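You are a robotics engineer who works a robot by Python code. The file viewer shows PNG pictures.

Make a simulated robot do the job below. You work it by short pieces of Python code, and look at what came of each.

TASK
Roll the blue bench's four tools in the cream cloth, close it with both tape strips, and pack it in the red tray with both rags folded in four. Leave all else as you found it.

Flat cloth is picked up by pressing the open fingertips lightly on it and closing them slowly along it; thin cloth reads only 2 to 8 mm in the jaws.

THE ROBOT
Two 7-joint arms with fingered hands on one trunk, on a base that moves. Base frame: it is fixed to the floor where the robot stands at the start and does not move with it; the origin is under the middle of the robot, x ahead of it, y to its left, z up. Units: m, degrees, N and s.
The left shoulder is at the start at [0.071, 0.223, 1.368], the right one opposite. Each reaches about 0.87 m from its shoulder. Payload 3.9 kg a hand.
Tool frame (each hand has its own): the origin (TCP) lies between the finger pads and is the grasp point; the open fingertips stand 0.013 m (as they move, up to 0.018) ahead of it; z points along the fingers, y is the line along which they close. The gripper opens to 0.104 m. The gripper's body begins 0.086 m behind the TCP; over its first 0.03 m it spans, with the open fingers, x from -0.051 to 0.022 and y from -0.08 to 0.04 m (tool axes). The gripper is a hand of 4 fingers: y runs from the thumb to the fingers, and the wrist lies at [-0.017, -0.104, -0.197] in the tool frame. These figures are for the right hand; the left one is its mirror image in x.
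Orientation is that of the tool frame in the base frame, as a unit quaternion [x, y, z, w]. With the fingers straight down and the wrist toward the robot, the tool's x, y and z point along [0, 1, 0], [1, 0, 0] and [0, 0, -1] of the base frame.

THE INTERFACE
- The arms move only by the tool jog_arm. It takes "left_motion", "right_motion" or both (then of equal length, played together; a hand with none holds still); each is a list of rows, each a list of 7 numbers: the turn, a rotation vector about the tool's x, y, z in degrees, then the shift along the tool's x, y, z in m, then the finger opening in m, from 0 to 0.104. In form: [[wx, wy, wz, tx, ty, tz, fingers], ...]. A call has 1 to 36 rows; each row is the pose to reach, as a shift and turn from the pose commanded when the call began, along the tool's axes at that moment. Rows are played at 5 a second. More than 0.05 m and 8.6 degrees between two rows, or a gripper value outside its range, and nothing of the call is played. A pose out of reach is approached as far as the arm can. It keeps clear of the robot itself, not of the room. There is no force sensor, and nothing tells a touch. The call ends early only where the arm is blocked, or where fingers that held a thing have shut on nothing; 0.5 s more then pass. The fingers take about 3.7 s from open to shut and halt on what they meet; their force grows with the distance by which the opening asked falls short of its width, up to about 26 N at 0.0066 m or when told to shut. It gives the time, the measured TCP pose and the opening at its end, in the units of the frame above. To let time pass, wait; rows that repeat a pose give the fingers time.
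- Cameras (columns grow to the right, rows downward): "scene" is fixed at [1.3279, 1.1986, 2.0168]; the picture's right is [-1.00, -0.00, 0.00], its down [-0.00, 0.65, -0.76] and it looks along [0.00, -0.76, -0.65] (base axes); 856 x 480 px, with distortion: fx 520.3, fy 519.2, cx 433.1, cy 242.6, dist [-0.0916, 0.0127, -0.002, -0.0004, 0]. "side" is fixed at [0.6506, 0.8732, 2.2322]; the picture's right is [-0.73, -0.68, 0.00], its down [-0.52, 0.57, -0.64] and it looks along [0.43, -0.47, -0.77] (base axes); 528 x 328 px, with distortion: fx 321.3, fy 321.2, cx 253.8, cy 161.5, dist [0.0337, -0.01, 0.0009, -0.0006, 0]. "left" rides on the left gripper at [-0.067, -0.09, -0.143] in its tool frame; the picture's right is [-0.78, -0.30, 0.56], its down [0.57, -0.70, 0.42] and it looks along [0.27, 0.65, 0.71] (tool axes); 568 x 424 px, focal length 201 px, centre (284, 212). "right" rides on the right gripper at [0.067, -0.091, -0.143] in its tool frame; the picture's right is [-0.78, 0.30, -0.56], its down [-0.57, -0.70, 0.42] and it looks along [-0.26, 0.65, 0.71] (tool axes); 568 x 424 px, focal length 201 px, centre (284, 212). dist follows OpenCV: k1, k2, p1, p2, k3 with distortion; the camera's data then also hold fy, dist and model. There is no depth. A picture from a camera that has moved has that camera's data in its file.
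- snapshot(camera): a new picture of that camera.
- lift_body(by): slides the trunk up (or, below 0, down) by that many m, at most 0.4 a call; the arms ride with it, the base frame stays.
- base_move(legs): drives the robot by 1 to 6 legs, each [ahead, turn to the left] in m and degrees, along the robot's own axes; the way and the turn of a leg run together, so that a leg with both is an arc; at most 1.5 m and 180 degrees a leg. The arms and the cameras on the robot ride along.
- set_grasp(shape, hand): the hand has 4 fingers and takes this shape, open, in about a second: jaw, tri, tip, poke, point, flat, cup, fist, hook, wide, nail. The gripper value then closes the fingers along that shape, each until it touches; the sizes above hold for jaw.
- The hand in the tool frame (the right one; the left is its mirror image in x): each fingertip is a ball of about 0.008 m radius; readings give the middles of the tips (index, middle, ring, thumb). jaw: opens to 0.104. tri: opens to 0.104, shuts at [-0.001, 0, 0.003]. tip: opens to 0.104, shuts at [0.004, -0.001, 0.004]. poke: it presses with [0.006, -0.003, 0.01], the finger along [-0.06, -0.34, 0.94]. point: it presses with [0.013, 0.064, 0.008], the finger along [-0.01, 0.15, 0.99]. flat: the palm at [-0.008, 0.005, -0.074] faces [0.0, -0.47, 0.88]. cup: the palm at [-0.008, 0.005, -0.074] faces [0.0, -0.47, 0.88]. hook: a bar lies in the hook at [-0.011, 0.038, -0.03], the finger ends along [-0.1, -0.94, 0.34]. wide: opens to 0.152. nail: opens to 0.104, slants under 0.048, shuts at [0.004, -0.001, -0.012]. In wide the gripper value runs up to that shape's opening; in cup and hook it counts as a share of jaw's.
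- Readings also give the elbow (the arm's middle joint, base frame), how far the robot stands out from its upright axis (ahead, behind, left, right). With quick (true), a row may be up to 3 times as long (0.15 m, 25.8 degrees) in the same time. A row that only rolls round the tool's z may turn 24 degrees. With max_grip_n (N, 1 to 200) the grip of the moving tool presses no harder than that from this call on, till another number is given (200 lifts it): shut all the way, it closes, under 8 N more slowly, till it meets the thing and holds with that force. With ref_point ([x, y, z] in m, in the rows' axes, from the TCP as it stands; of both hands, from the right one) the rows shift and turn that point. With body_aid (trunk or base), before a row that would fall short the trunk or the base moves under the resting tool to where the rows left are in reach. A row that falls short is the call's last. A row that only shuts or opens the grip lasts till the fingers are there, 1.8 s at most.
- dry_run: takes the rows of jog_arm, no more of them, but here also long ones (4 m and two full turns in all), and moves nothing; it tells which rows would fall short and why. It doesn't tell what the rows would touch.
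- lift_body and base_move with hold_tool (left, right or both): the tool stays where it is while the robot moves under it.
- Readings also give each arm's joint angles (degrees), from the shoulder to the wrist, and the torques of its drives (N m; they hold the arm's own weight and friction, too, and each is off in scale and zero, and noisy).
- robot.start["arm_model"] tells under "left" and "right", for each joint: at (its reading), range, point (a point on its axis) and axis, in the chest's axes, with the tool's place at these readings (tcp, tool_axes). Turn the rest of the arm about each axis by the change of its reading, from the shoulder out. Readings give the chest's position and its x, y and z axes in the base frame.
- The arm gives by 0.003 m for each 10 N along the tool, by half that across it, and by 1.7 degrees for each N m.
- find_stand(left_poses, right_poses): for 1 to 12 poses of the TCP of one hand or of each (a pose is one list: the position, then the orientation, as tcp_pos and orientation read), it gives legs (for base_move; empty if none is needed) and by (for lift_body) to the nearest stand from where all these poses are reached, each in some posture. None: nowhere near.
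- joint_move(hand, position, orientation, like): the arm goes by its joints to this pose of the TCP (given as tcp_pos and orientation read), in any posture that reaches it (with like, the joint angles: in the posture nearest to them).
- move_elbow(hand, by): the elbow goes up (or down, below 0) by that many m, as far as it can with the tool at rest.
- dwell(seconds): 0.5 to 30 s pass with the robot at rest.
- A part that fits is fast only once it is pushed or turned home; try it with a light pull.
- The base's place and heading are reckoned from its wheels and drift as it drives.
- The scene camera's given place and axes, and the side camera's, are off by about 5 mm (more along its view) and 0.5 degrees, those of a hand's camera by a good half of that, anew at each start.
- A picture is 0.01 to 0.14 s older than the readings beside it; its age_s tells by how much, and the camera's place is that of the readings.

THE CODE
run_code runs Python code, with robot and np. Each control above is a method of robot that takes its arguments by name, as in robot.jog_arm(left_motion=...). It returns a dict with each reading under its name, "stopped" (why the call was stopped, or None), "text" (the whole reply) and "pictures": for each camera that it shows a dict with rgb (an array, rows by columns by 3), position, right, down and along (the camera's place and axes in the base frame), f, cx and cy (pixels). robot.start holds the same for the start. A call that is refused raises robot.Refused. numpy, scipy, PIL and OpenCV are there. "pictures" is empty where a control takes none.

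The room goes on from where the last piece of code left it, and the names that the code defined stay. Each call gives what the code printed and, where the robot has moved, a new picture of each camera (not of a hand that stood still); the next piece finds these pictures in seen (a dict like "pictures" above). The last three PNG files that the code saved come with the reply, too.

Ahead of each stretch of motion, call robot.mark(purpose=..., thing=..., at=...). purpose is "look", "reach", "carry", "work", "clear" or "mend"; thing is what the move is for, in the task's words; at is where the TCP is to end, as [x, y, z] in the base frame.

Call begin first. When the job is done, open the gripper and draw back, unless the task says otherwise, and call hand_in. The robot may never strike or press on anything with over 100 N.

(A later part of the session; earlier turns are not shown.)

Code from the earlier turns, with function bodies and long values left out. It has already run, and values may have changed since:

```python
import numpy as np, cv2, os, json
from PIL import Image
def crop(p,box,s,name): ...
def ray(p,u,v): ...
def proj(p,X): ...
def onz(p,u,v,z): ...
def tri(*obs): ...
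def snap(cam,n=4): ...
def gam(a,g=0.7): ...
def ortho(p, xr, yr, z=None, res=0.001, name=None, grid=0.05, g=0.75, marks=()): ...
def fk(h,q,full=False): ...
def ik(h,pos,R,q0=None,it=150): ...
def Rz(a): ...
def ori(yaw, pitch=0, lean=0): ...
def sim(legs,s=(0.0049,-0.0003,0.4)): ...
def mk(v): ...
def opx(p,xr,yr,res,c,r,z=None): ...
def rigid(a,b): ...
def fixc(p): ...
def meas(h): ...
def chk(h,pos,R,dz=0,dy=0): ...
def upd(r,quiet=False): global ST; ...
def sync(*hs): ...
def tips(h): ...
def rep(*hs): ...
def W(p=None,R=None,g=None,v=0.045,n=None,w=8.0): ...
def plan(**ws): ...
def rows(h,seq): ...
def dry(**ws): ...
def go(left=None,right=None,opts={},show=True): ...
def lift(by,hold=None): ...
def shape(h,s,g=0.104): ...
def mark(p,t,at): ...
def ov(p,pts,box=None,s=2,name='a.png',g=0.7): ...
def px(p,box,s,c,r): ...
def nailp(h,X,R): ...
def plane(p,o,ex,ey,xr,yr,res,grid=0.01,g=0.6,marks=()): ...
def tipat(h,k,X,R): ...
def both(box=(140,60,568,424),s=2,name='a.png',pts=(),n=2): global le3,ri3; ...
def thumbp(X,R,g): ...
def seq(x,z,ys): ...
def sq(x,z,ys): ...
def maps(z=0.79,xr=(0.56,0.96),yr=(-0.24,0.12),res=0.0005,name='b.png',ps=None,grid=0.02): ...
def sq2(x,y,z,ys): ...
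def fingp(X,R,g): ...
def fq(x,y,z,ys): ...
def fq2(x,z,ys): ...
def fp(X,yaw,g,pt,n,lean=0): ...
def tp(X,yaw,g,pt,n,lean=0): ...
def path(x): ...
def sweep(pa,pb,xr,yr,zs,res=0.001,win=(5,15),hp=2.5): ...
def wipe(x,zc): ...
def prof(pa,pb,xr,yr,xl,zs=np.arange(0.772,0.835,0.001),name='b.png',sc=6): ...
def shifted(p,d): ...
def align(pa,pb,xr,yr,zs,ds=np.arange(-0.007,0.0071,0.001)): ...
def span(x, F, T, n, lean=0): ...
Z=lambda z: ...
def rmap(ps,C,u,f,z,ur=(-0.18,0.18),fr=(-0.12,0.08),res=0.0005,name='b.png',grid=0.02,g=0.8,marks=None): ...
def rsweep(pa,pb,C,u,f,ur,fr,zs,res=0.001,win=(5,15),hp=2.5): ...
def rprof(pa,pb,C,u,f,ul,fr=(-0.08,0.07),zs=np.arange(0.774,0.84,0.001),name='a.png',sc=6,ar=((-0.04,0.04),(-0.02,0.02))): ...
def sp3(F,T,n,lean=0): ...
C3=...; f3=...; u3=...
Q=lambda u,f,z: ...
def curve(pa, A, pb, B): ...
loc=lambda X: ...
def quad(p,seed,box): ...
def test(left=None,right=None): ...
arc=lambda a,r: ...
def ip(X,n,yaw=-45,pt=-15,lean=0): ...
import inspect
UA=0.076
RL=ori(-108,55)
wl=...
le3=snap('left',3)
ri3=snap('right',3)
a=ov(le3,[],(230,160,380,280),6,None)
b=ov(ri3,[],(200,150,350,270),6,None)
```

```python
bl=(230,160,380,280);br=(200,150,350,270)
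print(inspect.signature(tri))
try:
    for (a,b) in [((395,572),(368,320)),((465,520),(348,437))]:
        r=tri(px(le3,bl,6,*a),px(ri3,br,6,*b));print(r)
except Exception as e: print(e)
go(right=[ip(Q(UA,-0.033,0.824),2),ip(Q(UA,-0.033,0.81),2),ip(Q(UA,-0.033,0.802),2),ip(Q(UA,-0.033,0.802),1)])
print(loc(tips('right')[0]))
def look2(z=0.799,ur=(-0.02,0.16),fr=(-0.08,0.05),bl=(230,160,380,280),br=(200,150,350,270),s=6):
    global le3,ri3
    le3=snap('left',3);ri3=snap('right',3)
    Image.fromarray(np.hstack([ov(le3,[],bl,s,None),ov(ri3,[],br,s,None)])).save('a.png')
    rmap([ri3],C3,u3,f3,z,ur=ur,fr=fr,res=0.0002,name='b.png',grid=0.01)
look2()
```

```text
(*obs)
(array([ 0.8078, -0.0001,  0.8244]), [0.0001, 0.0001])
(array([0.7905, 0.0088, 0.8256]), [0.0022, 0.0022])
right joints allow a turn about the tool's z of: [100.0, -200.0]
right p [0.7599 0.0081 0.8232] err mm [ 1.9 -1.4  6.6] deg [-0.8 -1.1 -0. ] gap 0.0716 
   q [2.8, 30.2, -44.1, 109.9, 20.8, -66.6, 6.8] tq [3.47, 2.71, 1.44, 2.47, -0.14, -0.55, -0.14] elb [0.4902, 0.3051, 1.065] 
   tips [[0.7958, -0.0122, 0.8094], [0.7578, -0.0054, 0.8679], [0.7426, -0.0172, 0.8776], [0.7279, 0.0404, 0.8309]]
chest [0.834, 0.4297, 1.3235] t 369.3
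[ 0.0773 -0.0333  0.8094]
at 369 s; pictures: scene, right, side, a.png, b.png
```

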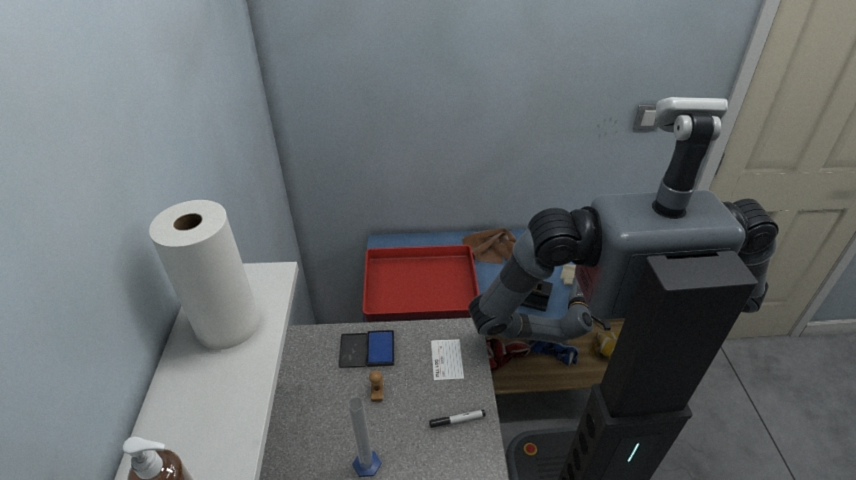

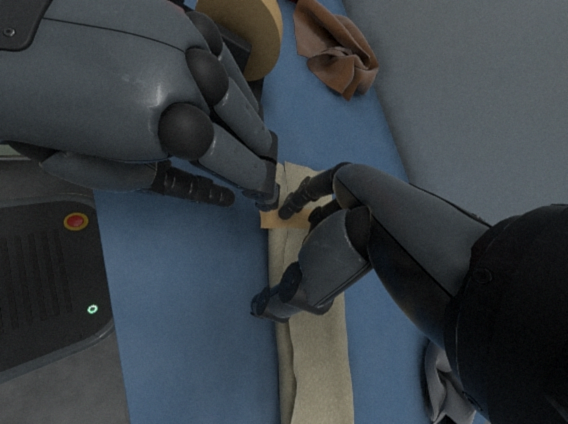

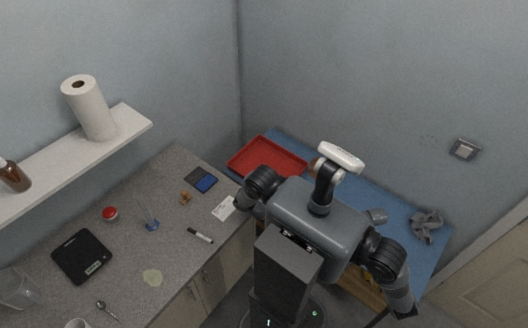

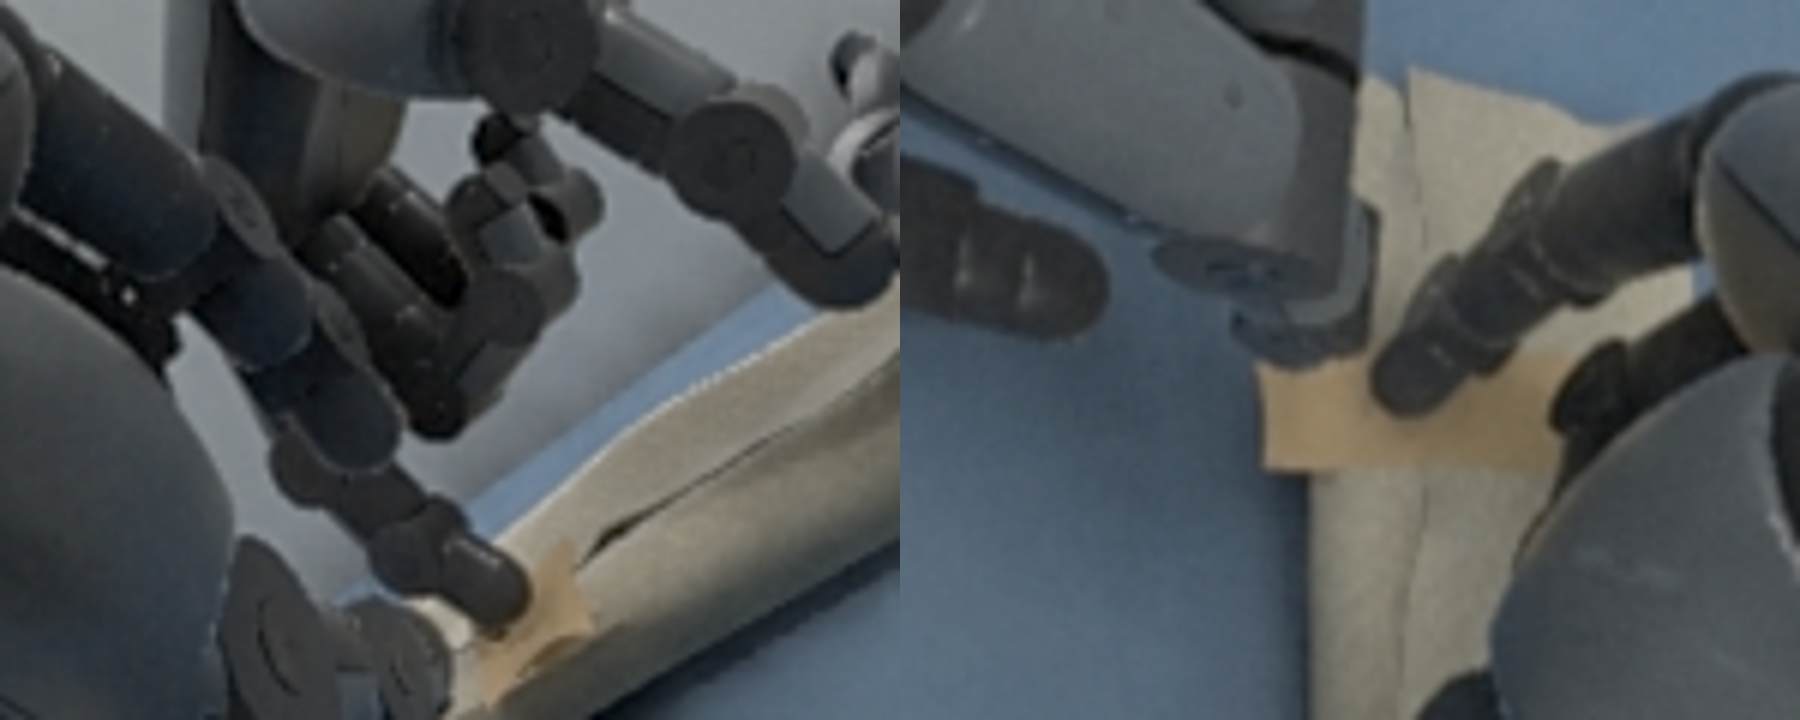

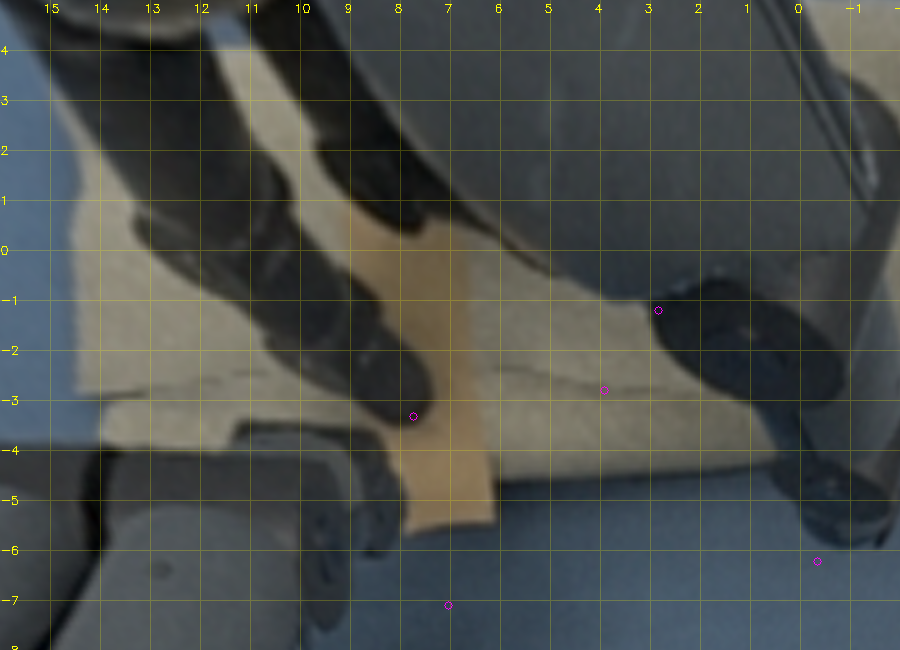

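```python
UA=0.074
go(right=[ip(Q(0.076,-0.033,0.813),1),ip(Q(UA,-0.043,0.815),1),ip(Q(UA,-0.044,0.806),1),ip(Q(UA,-0.044,0.801),1),ip(Q(UA,-0.044,0.801),2)])
print(loc(tips('right')[0]))
go(right=[ip(Q(UA,-0.046,0.808),1),ip(Q(UA,-0.052,0.804),1),ip(Q(UA,-0.051,0.796),1),ip(Q(UA,-0.050,0.794),1),ip(Q(UA,-0.050,0.794),2)])
print(loc(tips('right')[0]))
look2()
```

```text
right joints allow a turn about the tool's z of: [100.0, -210.0]
right p [0.7598 0.0212 0.8165] err mm [0.3 0.6 0.9] deg [ 0.1 -0.2 -0.2] gap 0.077 
   q [1.6, 30.2, -45.1, 110.3, 19.4, -67.2, 7.6] tq [8.14, 0.67, 3.56, 7.33, -0.9, 0.44, 0.04] elb [0.4888, 0.3109, 1.064] 
   tips [[0.7968, -0.0005, 0.8], [0.7583, 0.007, 0.861], [0.7433, -0.0049, 0.8708], [0.728, 0.0534, 0.8252]]
chest [0.8339, 0.4287, 1.3234] t 370.6
[ 0.0746 -0.0448  0.8   ]
right joints allow a turn about the tool's z of: [90.0, -210.0]
right p [0.7616 0.0272 0.8092] err mm [0.3 0.9 0.6] deg [ 0.  -0.2 -0.1] gap 0.077 
   q [0.8, 30.0, -45.8, 109.8, 18.3, -66.1, 7.8] tq [6.99, 1.48, 3.47, 7.75, -0.82, 0.4, -0.02] elb [0.49, 0.316, 1.063] 
   tips [[0.7986, 0.0056, 0.7928], [0.7601, 0.0131, 0.8538], [0.7451, 0.0012, 0.8635], [0.7297, 0.0594, 0.8178]]
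chest [0.834, 0.4285, 1.3234] t 371.9
[ 0.0745 -0.0511  0.7928]
at 372 s; pictures: scene, right, side, a.png, b.png
```

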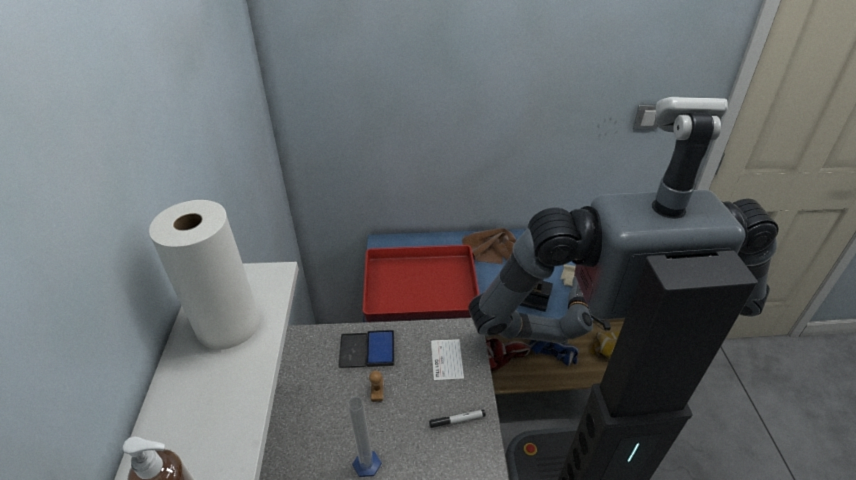

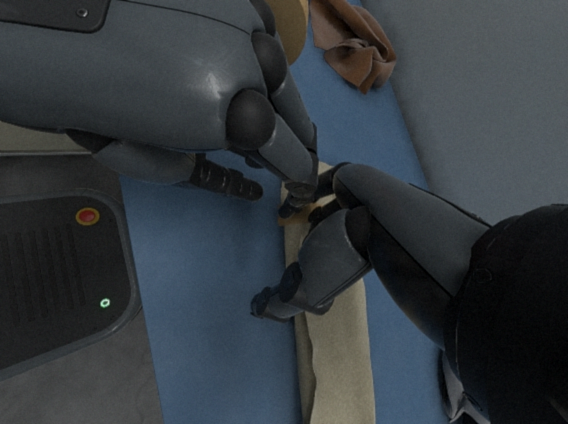

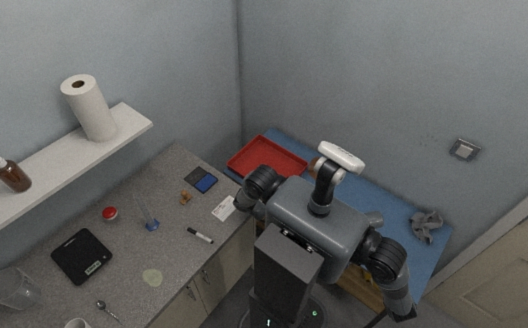

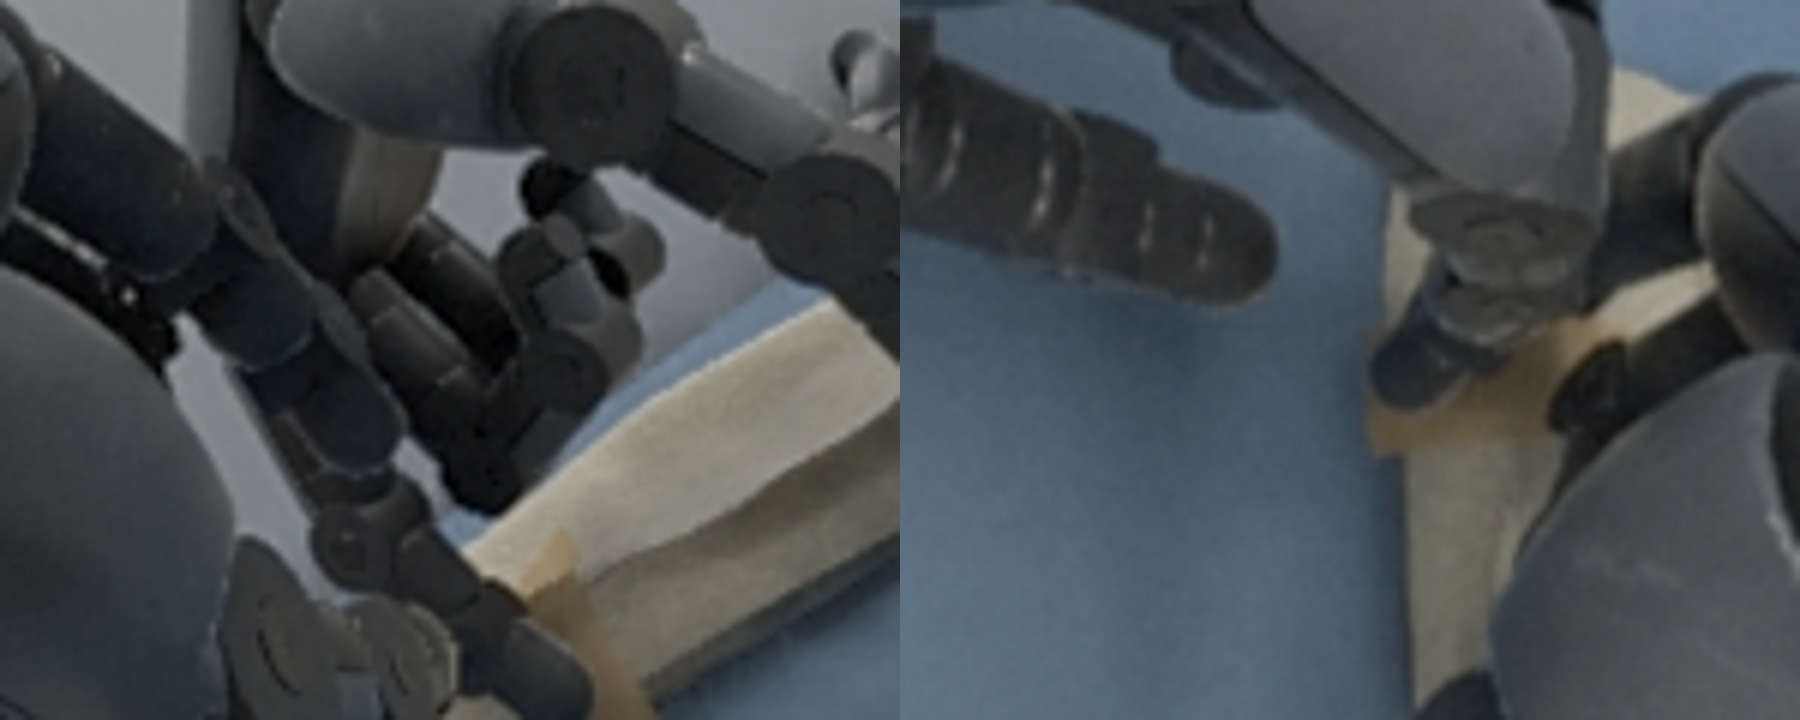

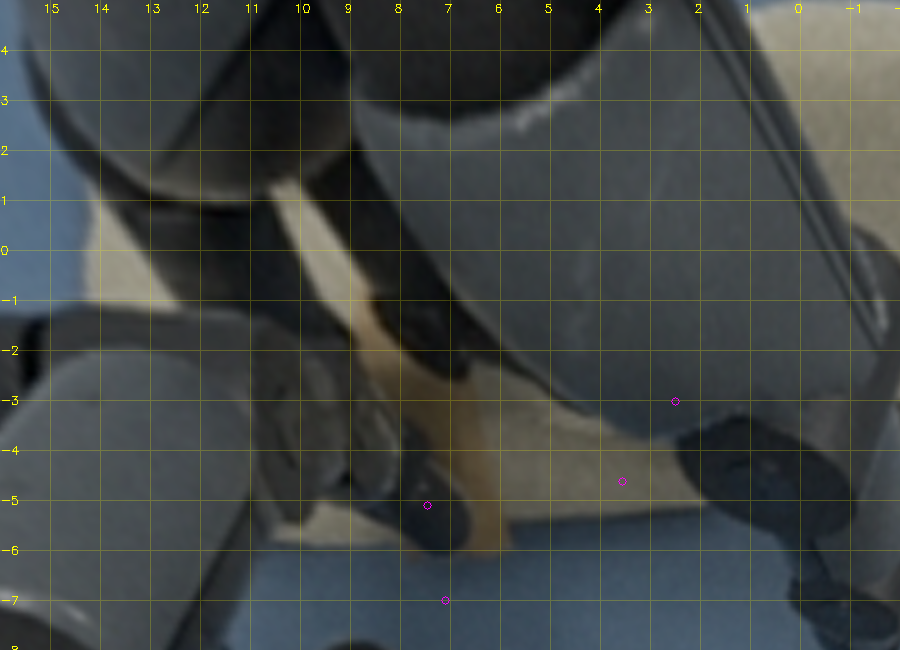

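```python
go(right=[ip(Q(0.072,-0.050,0.803),1),ip(Q(0.072,-0.045,0.803),1),ip(Q(0.072,-0.045,0.794),1),ip(Q(0.072,-0.045,0.789),1),ip(Q(0.072,-0.045,0.789),2)])
print(loc(tips('right')[0]))
mark('clear','tape strip',Q(0.03,0.0,0.87))
wr=[ip(Q(0.072,-0.045,0.81),2),ip(Q(0.06,-0.025,0.845),2),ip(Q(0.03,0.01,0.865),2)]
if test(right=wr): go(right=wr)
look2(z=0.803,ur=(-0.15,0.16),fr=(-0.08,0.06),bl=(230,130,430,300),br=(160,130,360,300),s=4.5)
```

```text
right joints allow a turn about the tool's z of: [90.0, -200.0]
right p [0.7582 0.0226 0.8045] err mm [0.3 0.4 0.9] deg [ 0.  -0.2 -0.1] gap 0.077 
   q [1.3, 30.1, -45.5, 108.6, 19.0, -65.3, 7.2] tq [7.38, 0.81, 3.32, 7.4, -0.83, 0.33, 0.03] elb [0.49, 0.3139, 1.063] 
   tips [[0.7952, 0.001, 0.7881], [0.7567, 0.0085, 0.8491], [0.7417, -0.0034, 0.8588], [0.7263, 0.0548, 0.8131]]
chest [0.834, 0.4283, 1.3234] t 373.2
[ 0.0727 -0.0457  0.7881]
ok
right joints allow a turn about the tool's z of: [120.0, -200.0]
right p [ 0.7006 -0.0172  0.8803] err mm [-0.3 -0.1  0.7] deg [ 0.1 -0.2 -0.1] gap 0.0738 
   q [4.0, 37.7, -34.9, 117.4, 32.1, -73.8, 2.6] tq [9.2, 2.83, 4.55, 6.87, -0.89, 0.4, 0.05] elb [0.4539, 0.294, 1.087] 
   tips [[0.7382, -0.039, 0.8646], [0.6991, -0.0314, 0.9248], [0.6841, -0.0433, 0.9346], [0.6687, 0.015, 0.889]]
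chest [0.834, 0.4284, 1.3233] t 375.1
at 375 s; pictures: scene, right, side, a.png, b.png
```

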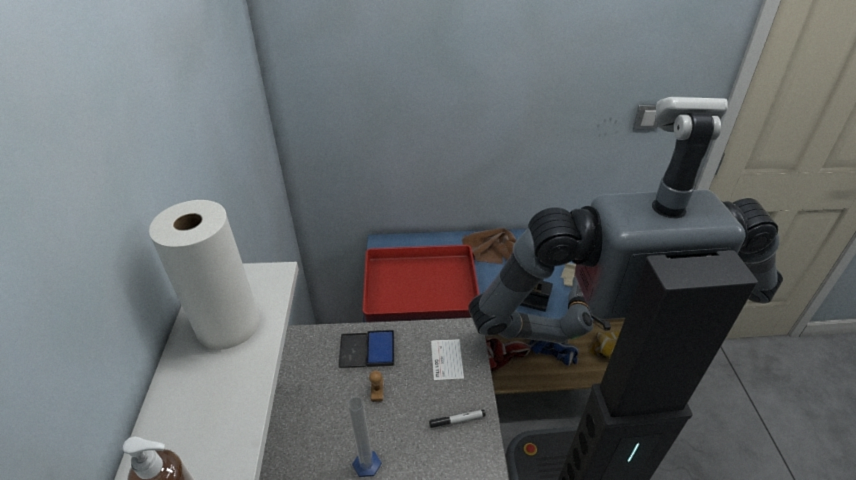

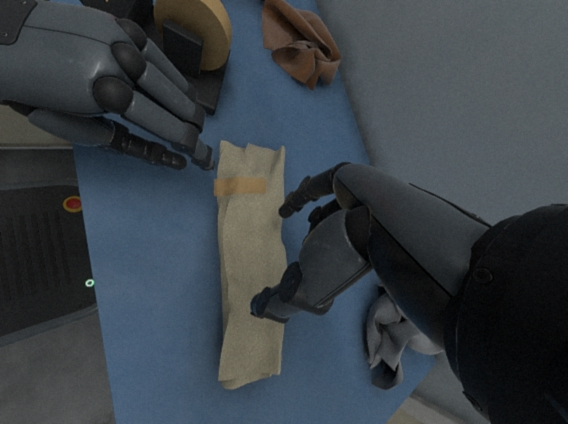

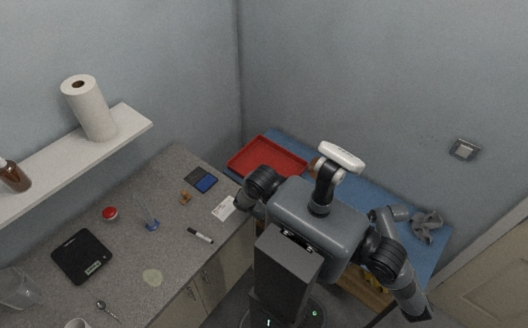

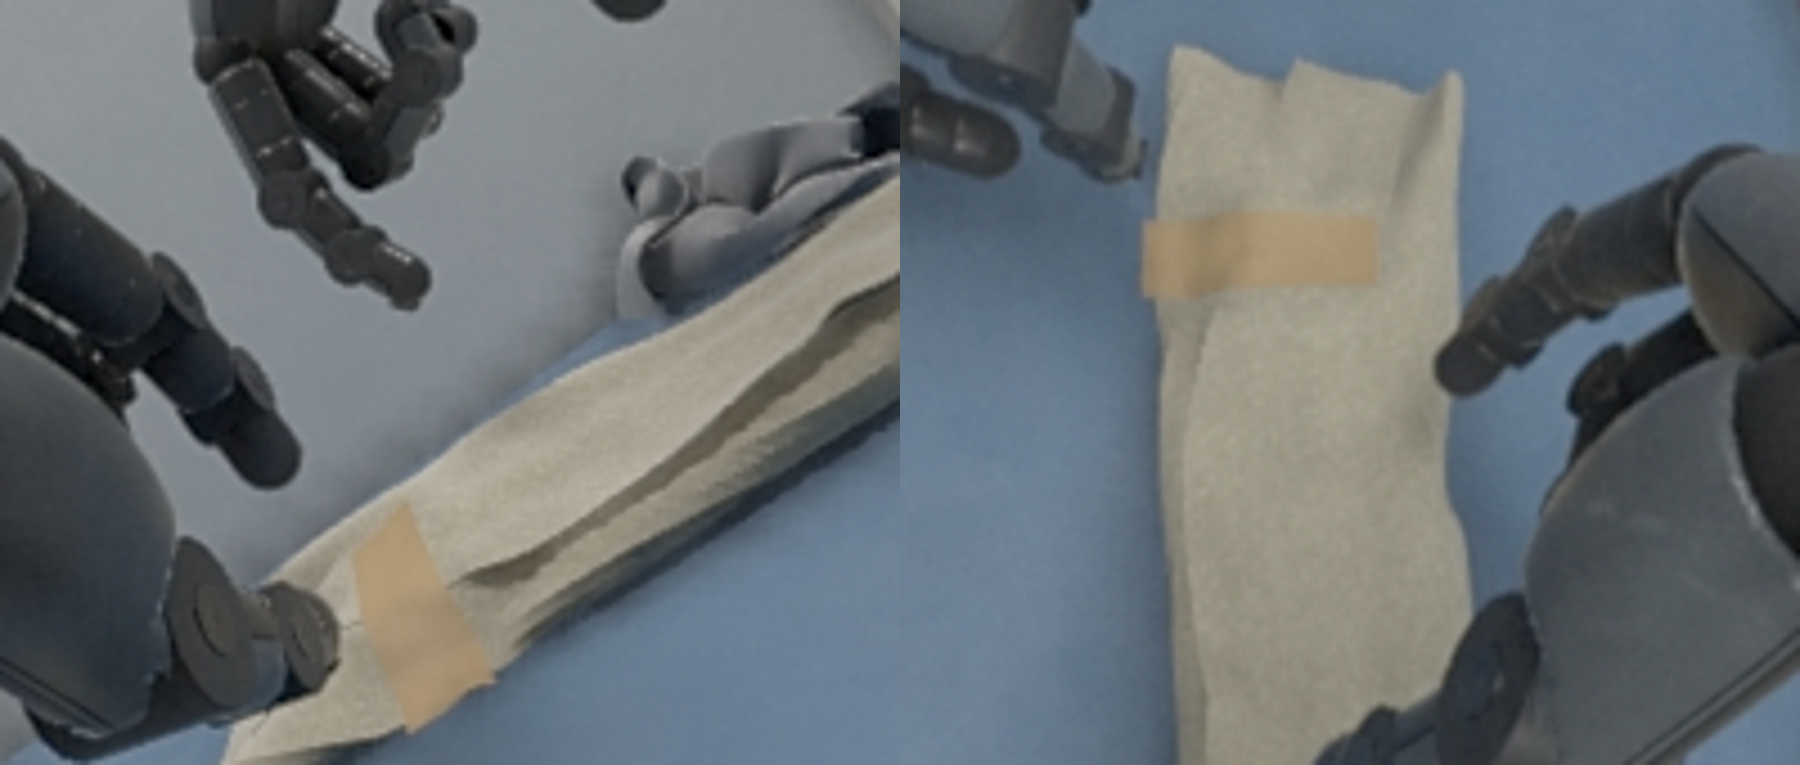

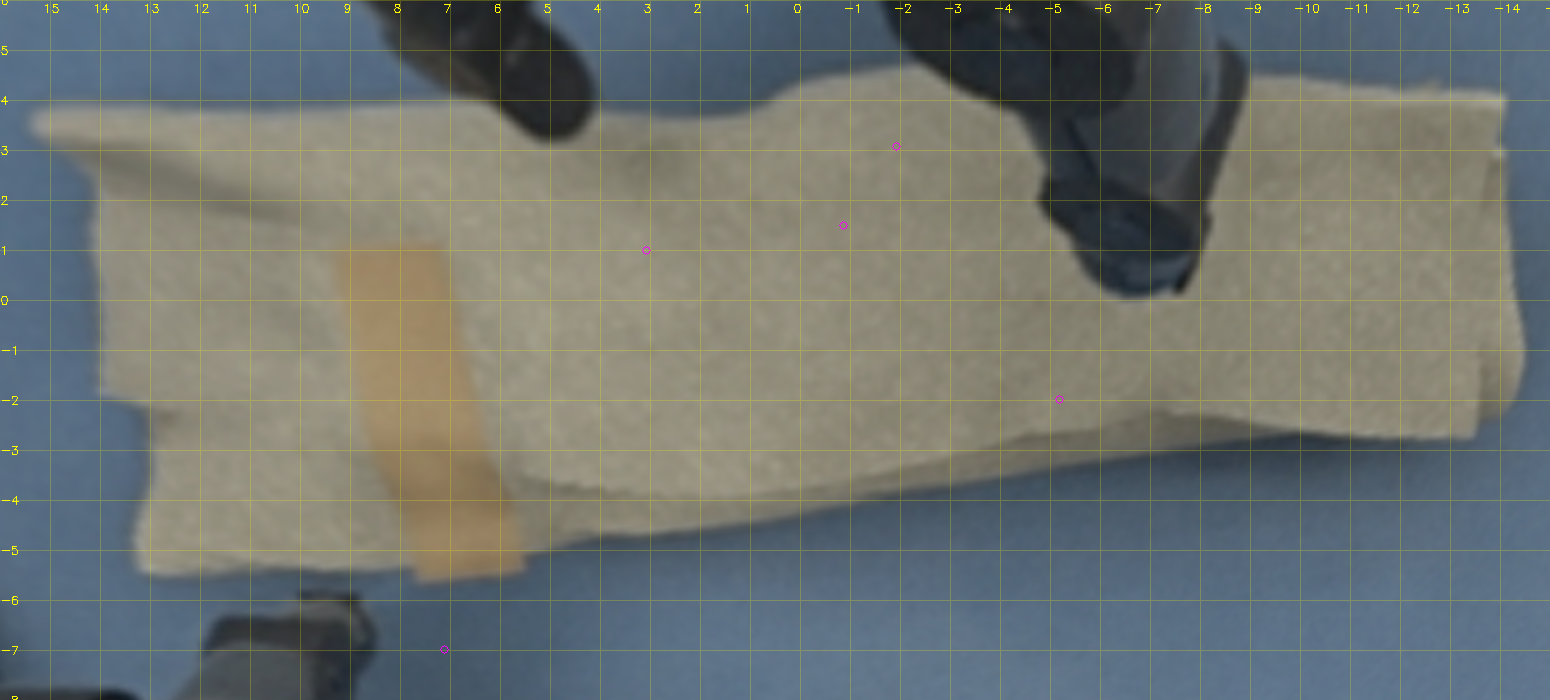

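```python
le3=snap('left',6);ri3=snap('right',6)
pts=[Q(u,f,z) for u,f,z in [(-0.02,-0.036,0.81),(-0.06,-0.026,0.81),(-0.10,-0.026,0.81),(-0.02,-0.036,0.78),(-0.06,-0.03,0.78),(-0.10,-0.026,0.78)]]
ov(le3,pts,(330,120,560,280),7,'a.png',g=0.9)
ov(ri3,pts,(180,200,330,400),5,'b.png',g=0.9)
print(loc(np.array(le3['position'])),loc(np.array(ri3['position'])))
```

```text
[ 0.0126 -0.2521  0.8596] [-0.0274 -0.0804  1.0427]
at 375 s; pictures: a.png, b.png
```

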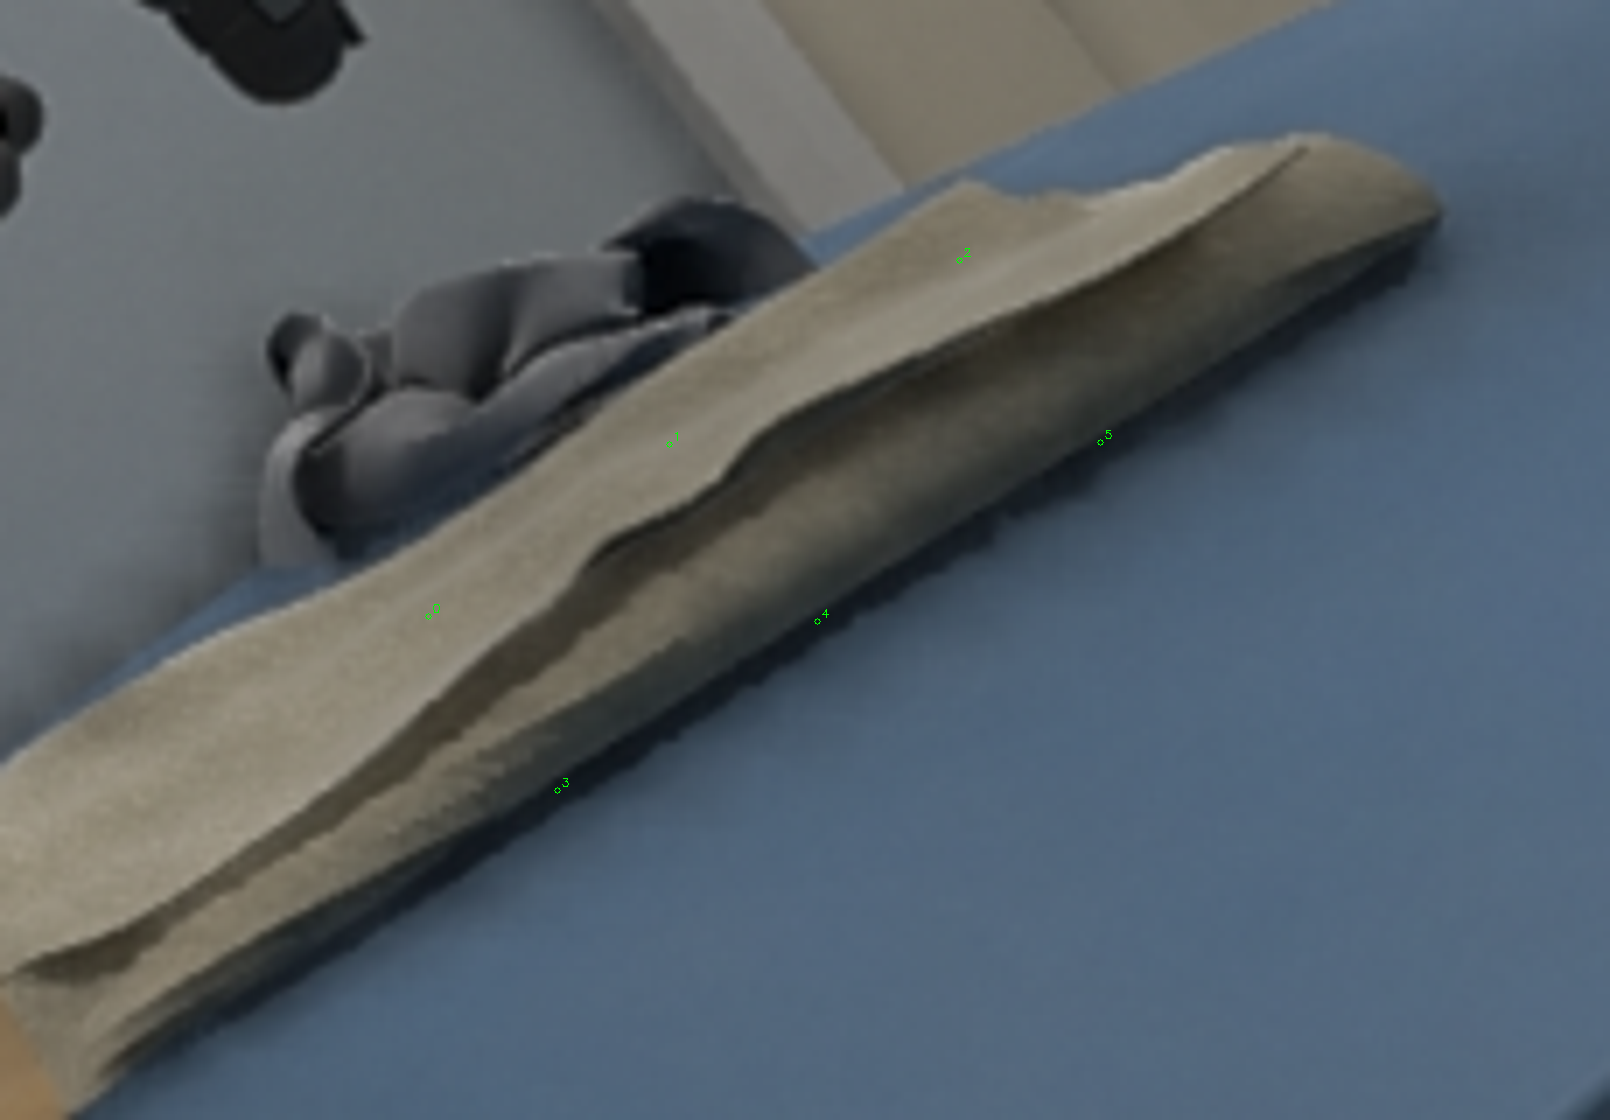

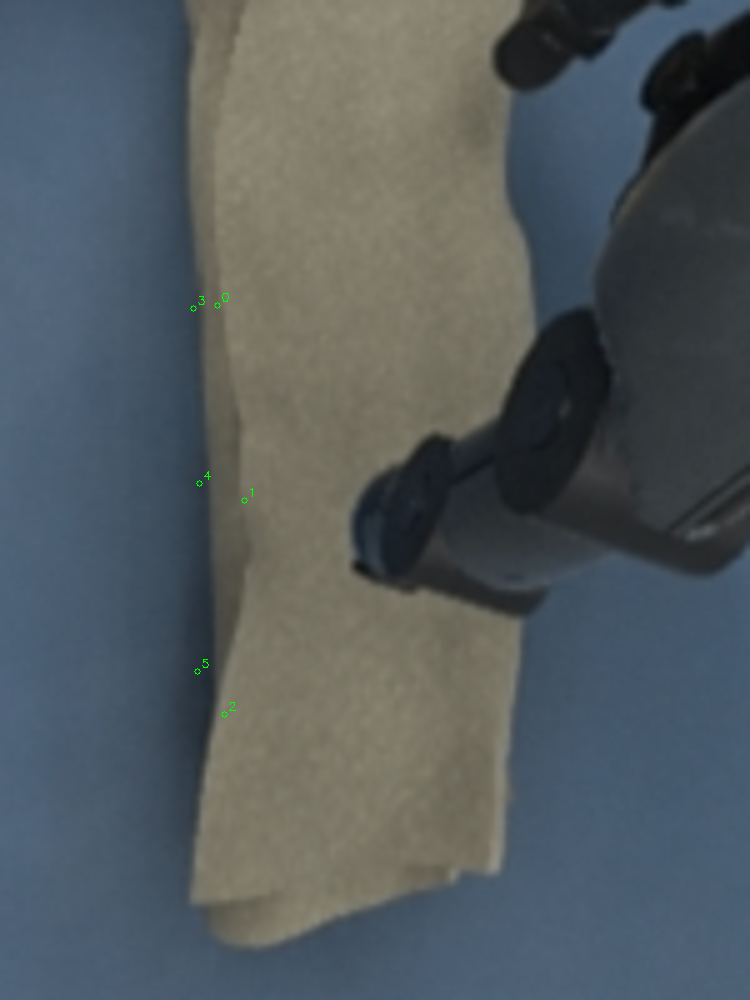

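```python
tipB=np.array([0.9935,0.1155,0.9025])
RTp=ori(-111,38);dS=-RTp[:,2]
PB0=tipB+0.035*dS
wl=[W(np.array([0.85,0.06,0.895]),ori(-108,42),0.03,n=3),W(np.array([0.92,0.10,0.945]),ori(-109,38),0.03,n=3),W(np.array([0.985,0.135,0.945]),ori(-111,38),0.03,n=3),W(PB0,RTp,0.03,n=2)]
wr=[ip(Q(-0.12,0.03,0.875),11)]
print(test(left=wl,right=wr))
for w_ in wl: print(chk('left',w_['p'],w_['R']))
for p_,R_ in [(Q(-0.06,-0.04,0.824),ori(-108,55)),(Q(-0.06,0.0,0.87),ori(-108,53))]: print(chk('left',p_,R_))
w_=ip(Q(-0.06,0.0,0.80),1);print(chk('right',w_['p'],w_['R']))
w_=ip(Q(-0.06,-0.035,0.79),1);print(chk('right',w_['p'],w_['R']))
```

```text
Traceback (most recent call last):
  File "code141", line 6, in <module>
    print(test(left=wl,right=wr))
          ~~~~^^^^^^^^^^^^^^^^^^
  File "code121", line 7, in test
    o=plan(left=left,right=right);r=robot.dry_run(**{h+'_motion':rows(h,x) for h,x in o.items()});ok='every row is in reach' in r['text']
  File "code9", line 27, in plan
    w=ws[h][i] or W();c=cur[h]
      ~~~~~^^^
IndexError: list index out of range
at 375 s; pictures: none, as the robot has not moved
```

```python
wr=[ip(Q(-0.01,0.015,0.87),3),ip(Q(-0.06,0.02,0.875),3),ip(Q(-0.10,0.03,0.875),3),ip(Q(-0.12,0.03,0.875),2)]
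print(test(left=wl,right=wr))
for w_ in wl: print(chk('left',w_['p'],w_['R']))
for p_,R_ in [(Q(-0.06,-0.04,0.824),ori(-108,55)),(Q(-0.06,0.0,0.87),ori(-108,53))]: print(chk('left',p_,R_))
w_=ip(Q(-0.06,0.0,0.80),1);print(chk('right',w_['p'],w_['R']))
w_=ip(Q(-0.06,-0.035,0.79),1);print(chk('right',w_['p'],w_['R']))
print([ (j['range']) for j in robot.start['arm_model']['left']['joints']] if 'joints' in robot.start['arm_model']['left'] else robot.start['arm_model']['left'].keys())
```

```text
ok
True
(array([ -3.,  40., -69., 104., -87., -47., 114.]), 0.0, array([1.23, 0.38, 1.09]))
(array([ -9.,  61., -67., 124., -82., -47., 113.]), 0.0, array([1.3 , 0.41, 1.16]))
(array([ -9.,  78., -70., 126., -92., -50., 132.]), 0.0, array([1.34, 0.4 , 1.24]))
(array([ -8.,  79., -71., 123., -94., -51., 137.]), 0.0, array([1.34, 0.4 , 1.24]))
(array([   9.,   -1.,  -77.,   49., -106.,  -62.,  135.]), 0.0, array([1.03, 0.32, 1.04]))
(array([  11.,    1.,  -73.,   59., -100.,  -55.,  125.]), 0.0, array([1.04, 0.31, 1.04]))
(array([ -8.,  45., -31., 114.,  35., -60.,  -7.]), 0.0, array([0.42, 0.35, 1.11]))
(array([-13.,  45., -33., 117.,  30., -58.,  -4.]), 0.0, array([0.42, 0.38, 1.11]))
dict_keys(['at', 'range', 'point', 'axis', 'slides', 'tcp', 'tool_axes'])
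at 375 s; pictures: scene, side
```

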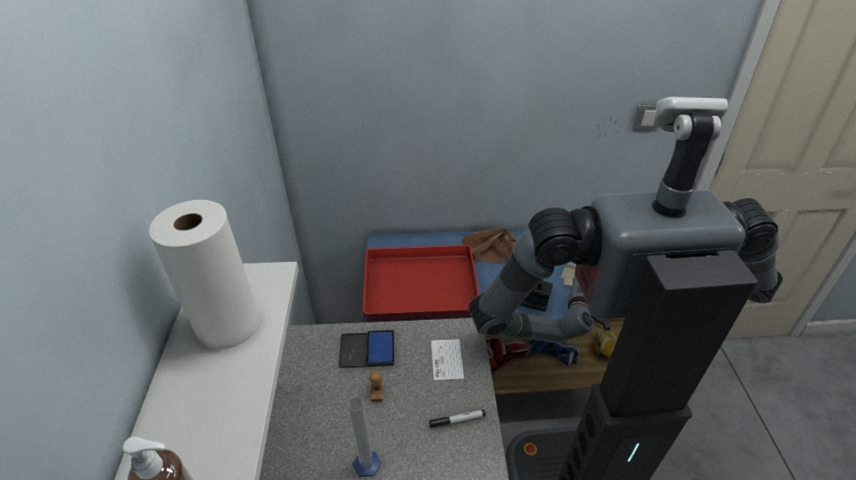

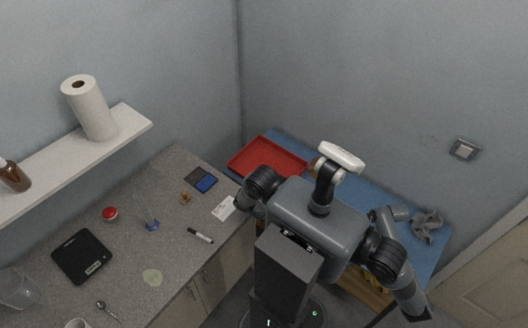

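```python
mark('reach','second tape strip',PB0)
go(left=wl,right=wr)
le3=snap('left',4);ri3=snap('right',4)
cB=[np.array([0.9824,0.120,0.9028]),np.array([1.0047,0.1111,0.9021])]
a=ov(le3,cB+list(tips('left')[[0,3]]),(220,150,400,300),5,None)
uv=proj(ri3,tipB);print(uv)
bx=(int(uv[0])-45,max(0,int(uv[1])-37),int(uv[0])+45,max(0,int(uv[1])-37)+75)
b=ov(ri3,cB+list(tips('left')[[0,3]]),bx,10,None)
Image.fromarray(np.hstack([a,b])).save('a.png')
```

```text
left joints allow a turn about the tool's z of: [80.0, -170.0]|right joints allow a turn about the tool's z of: [150.0, -190.0]
left p [1.0005 0.1354 0.9308] err mm [-0.7 -0.2  0.7] deg [-0.2  0.   0. ] gap 0.0288 
   q [-12.2, 78.5, -65.8, 122.9, -95.7, -48.7, 137.2] tq [0.98, 6.02, 3.07, 5.45, -0.25, -0.69, 0.01] elb [1.336, 0.4099, 1.2399] 
   tips [[0.9853, 0.1207, 0.9424], [1.0214, 0.1595, 0.9649], [1.0431, 0.1604, 0.9685], [1.0065, 0.1504, 0.9145]]
right p [0.552  0.0101 0.89  ] err mm [-0.1 -0.1  0.4] deg [ 0.1 -0.3 -0.2] gap 0.0738 
   q [-12.3, 52.6, -14.8, 122.1, 49.9, -67.2, -13.0] tq [6.56, 6.88, 6.12, 5.84, -0.72, 0.39, 0.04] elb [0.388, 0.3639, 1.1412] 
   tips [[0.5896, -0.0118, 0.8743], [0.5504, -0.0041, 0.9345], [0.5354, -0.016, 0.9442], [0.5202, 0.0424, 0.8986]]
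chest [0.8339, 0.4285, 1.3227] t 378.2
[  54.5081 -228.3184]
at 378 s; pictures: scene, right, left, side, a.png
```

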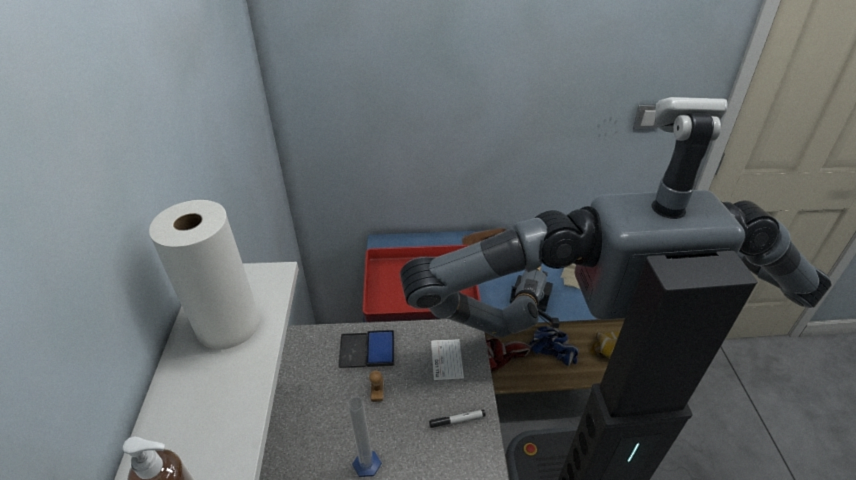

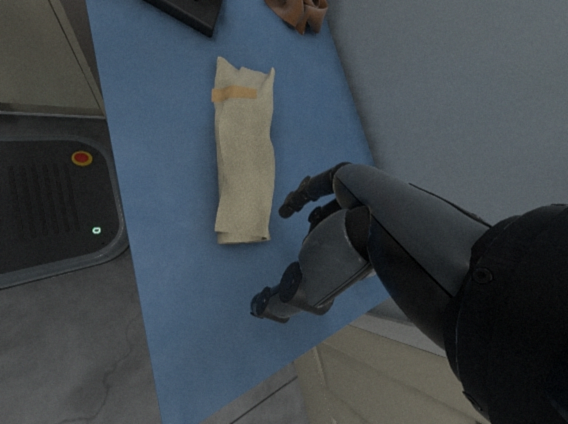

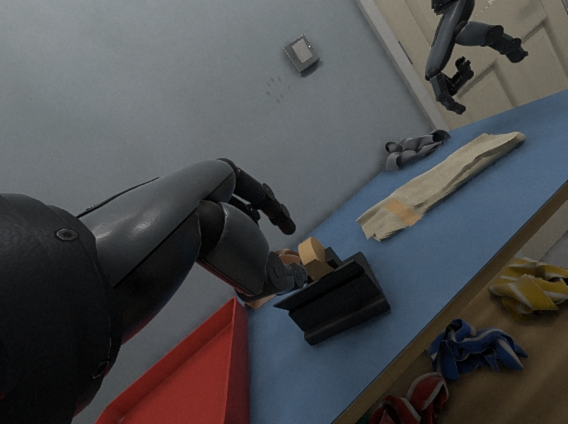

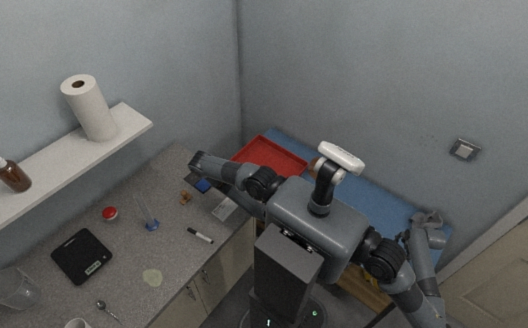

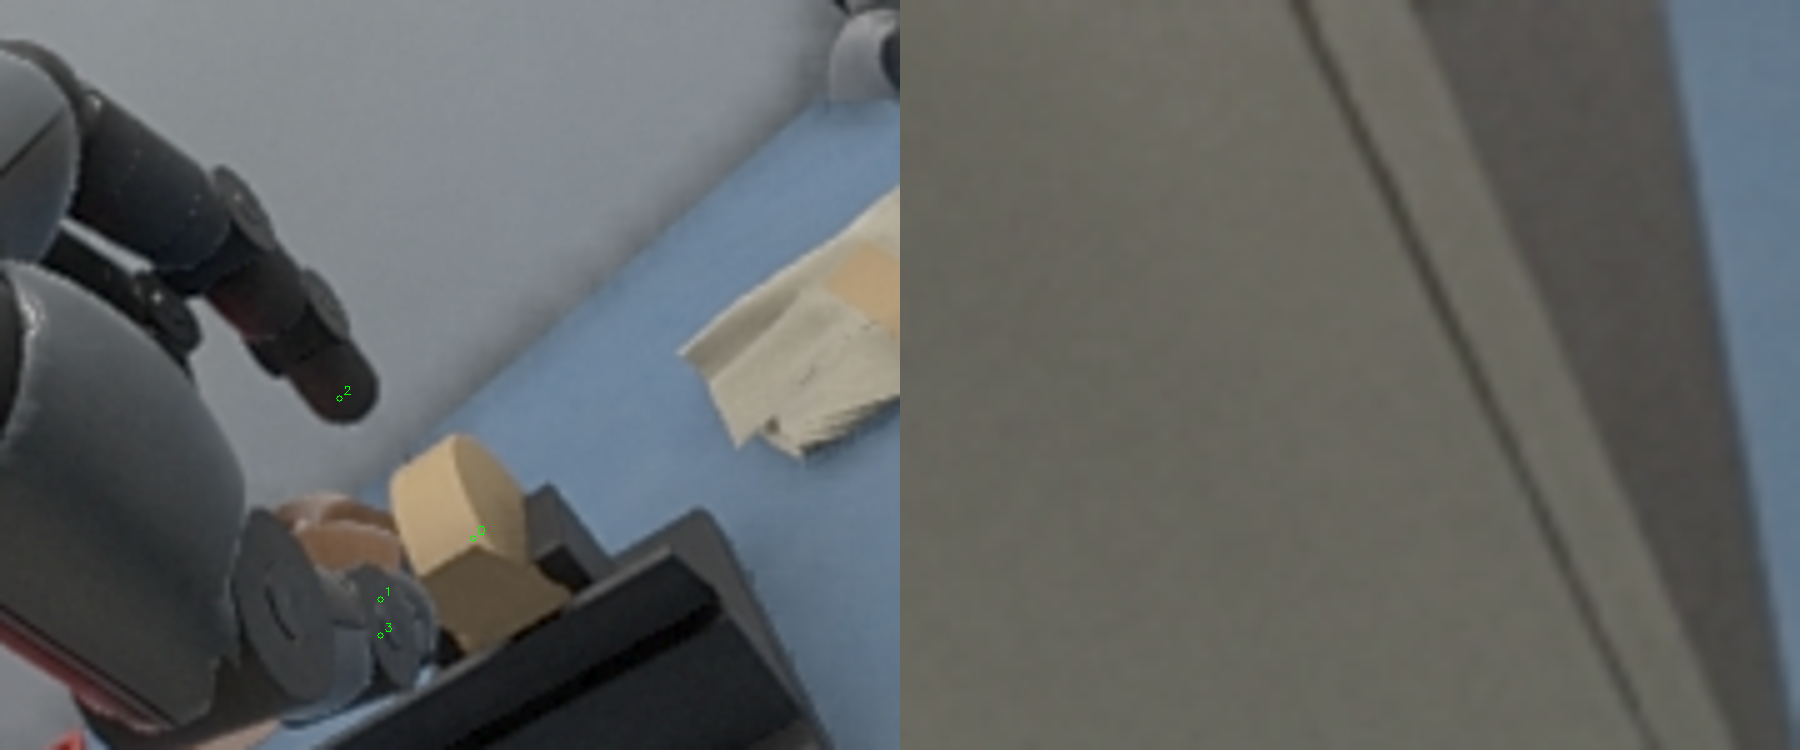

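```python
PgB=PB0+RTp@np.array([0.005,0,0.043])
wl=[W(PB0+RTp@np.array([0.004,0,0.02]),RTp,0.03,n=2),W(PgB,RTp,0.026,n=3),W(PgB,RTp,0.0,n=1),W(PgB,RTp,0.0,n=2)]
mark('reach','second tape strip',PgB)
if test(left=wl): go(left=wl,opts=dict(max_grip_n=20))
le3=snap('left',3);ov(le3,cB,(220,150,400,300),5,'a.png')
```

```text
ok
left joints allow a turn about the tool's z of: [150.0, -170.0]
left p [0.9951 0.1086 0.8973] err mm [-1.3 -0.5  1.1] deg [-0.2  0.   0. ] gap 0.0 
   q [-8.5, 71.4, -65.7, 115.0, -96.0, -45.4, 138.5] tq [2.21, 5.56, 3.51, 5.51, -0.21, -0.69, 0.05] elb [1.324, 0.402, 1.205] 
   tips [[0.986, 0.1044, 0.8959], [1.0166, 0.1354, 0.934], [1.0377, 0.1355, 0.9381], [0.9964, 0.1114, 0.8908]]
chest [0.8339, 0.4284, 1.3227] t 381.5
at 381 s; pictures: scene, left, side, a.png
```

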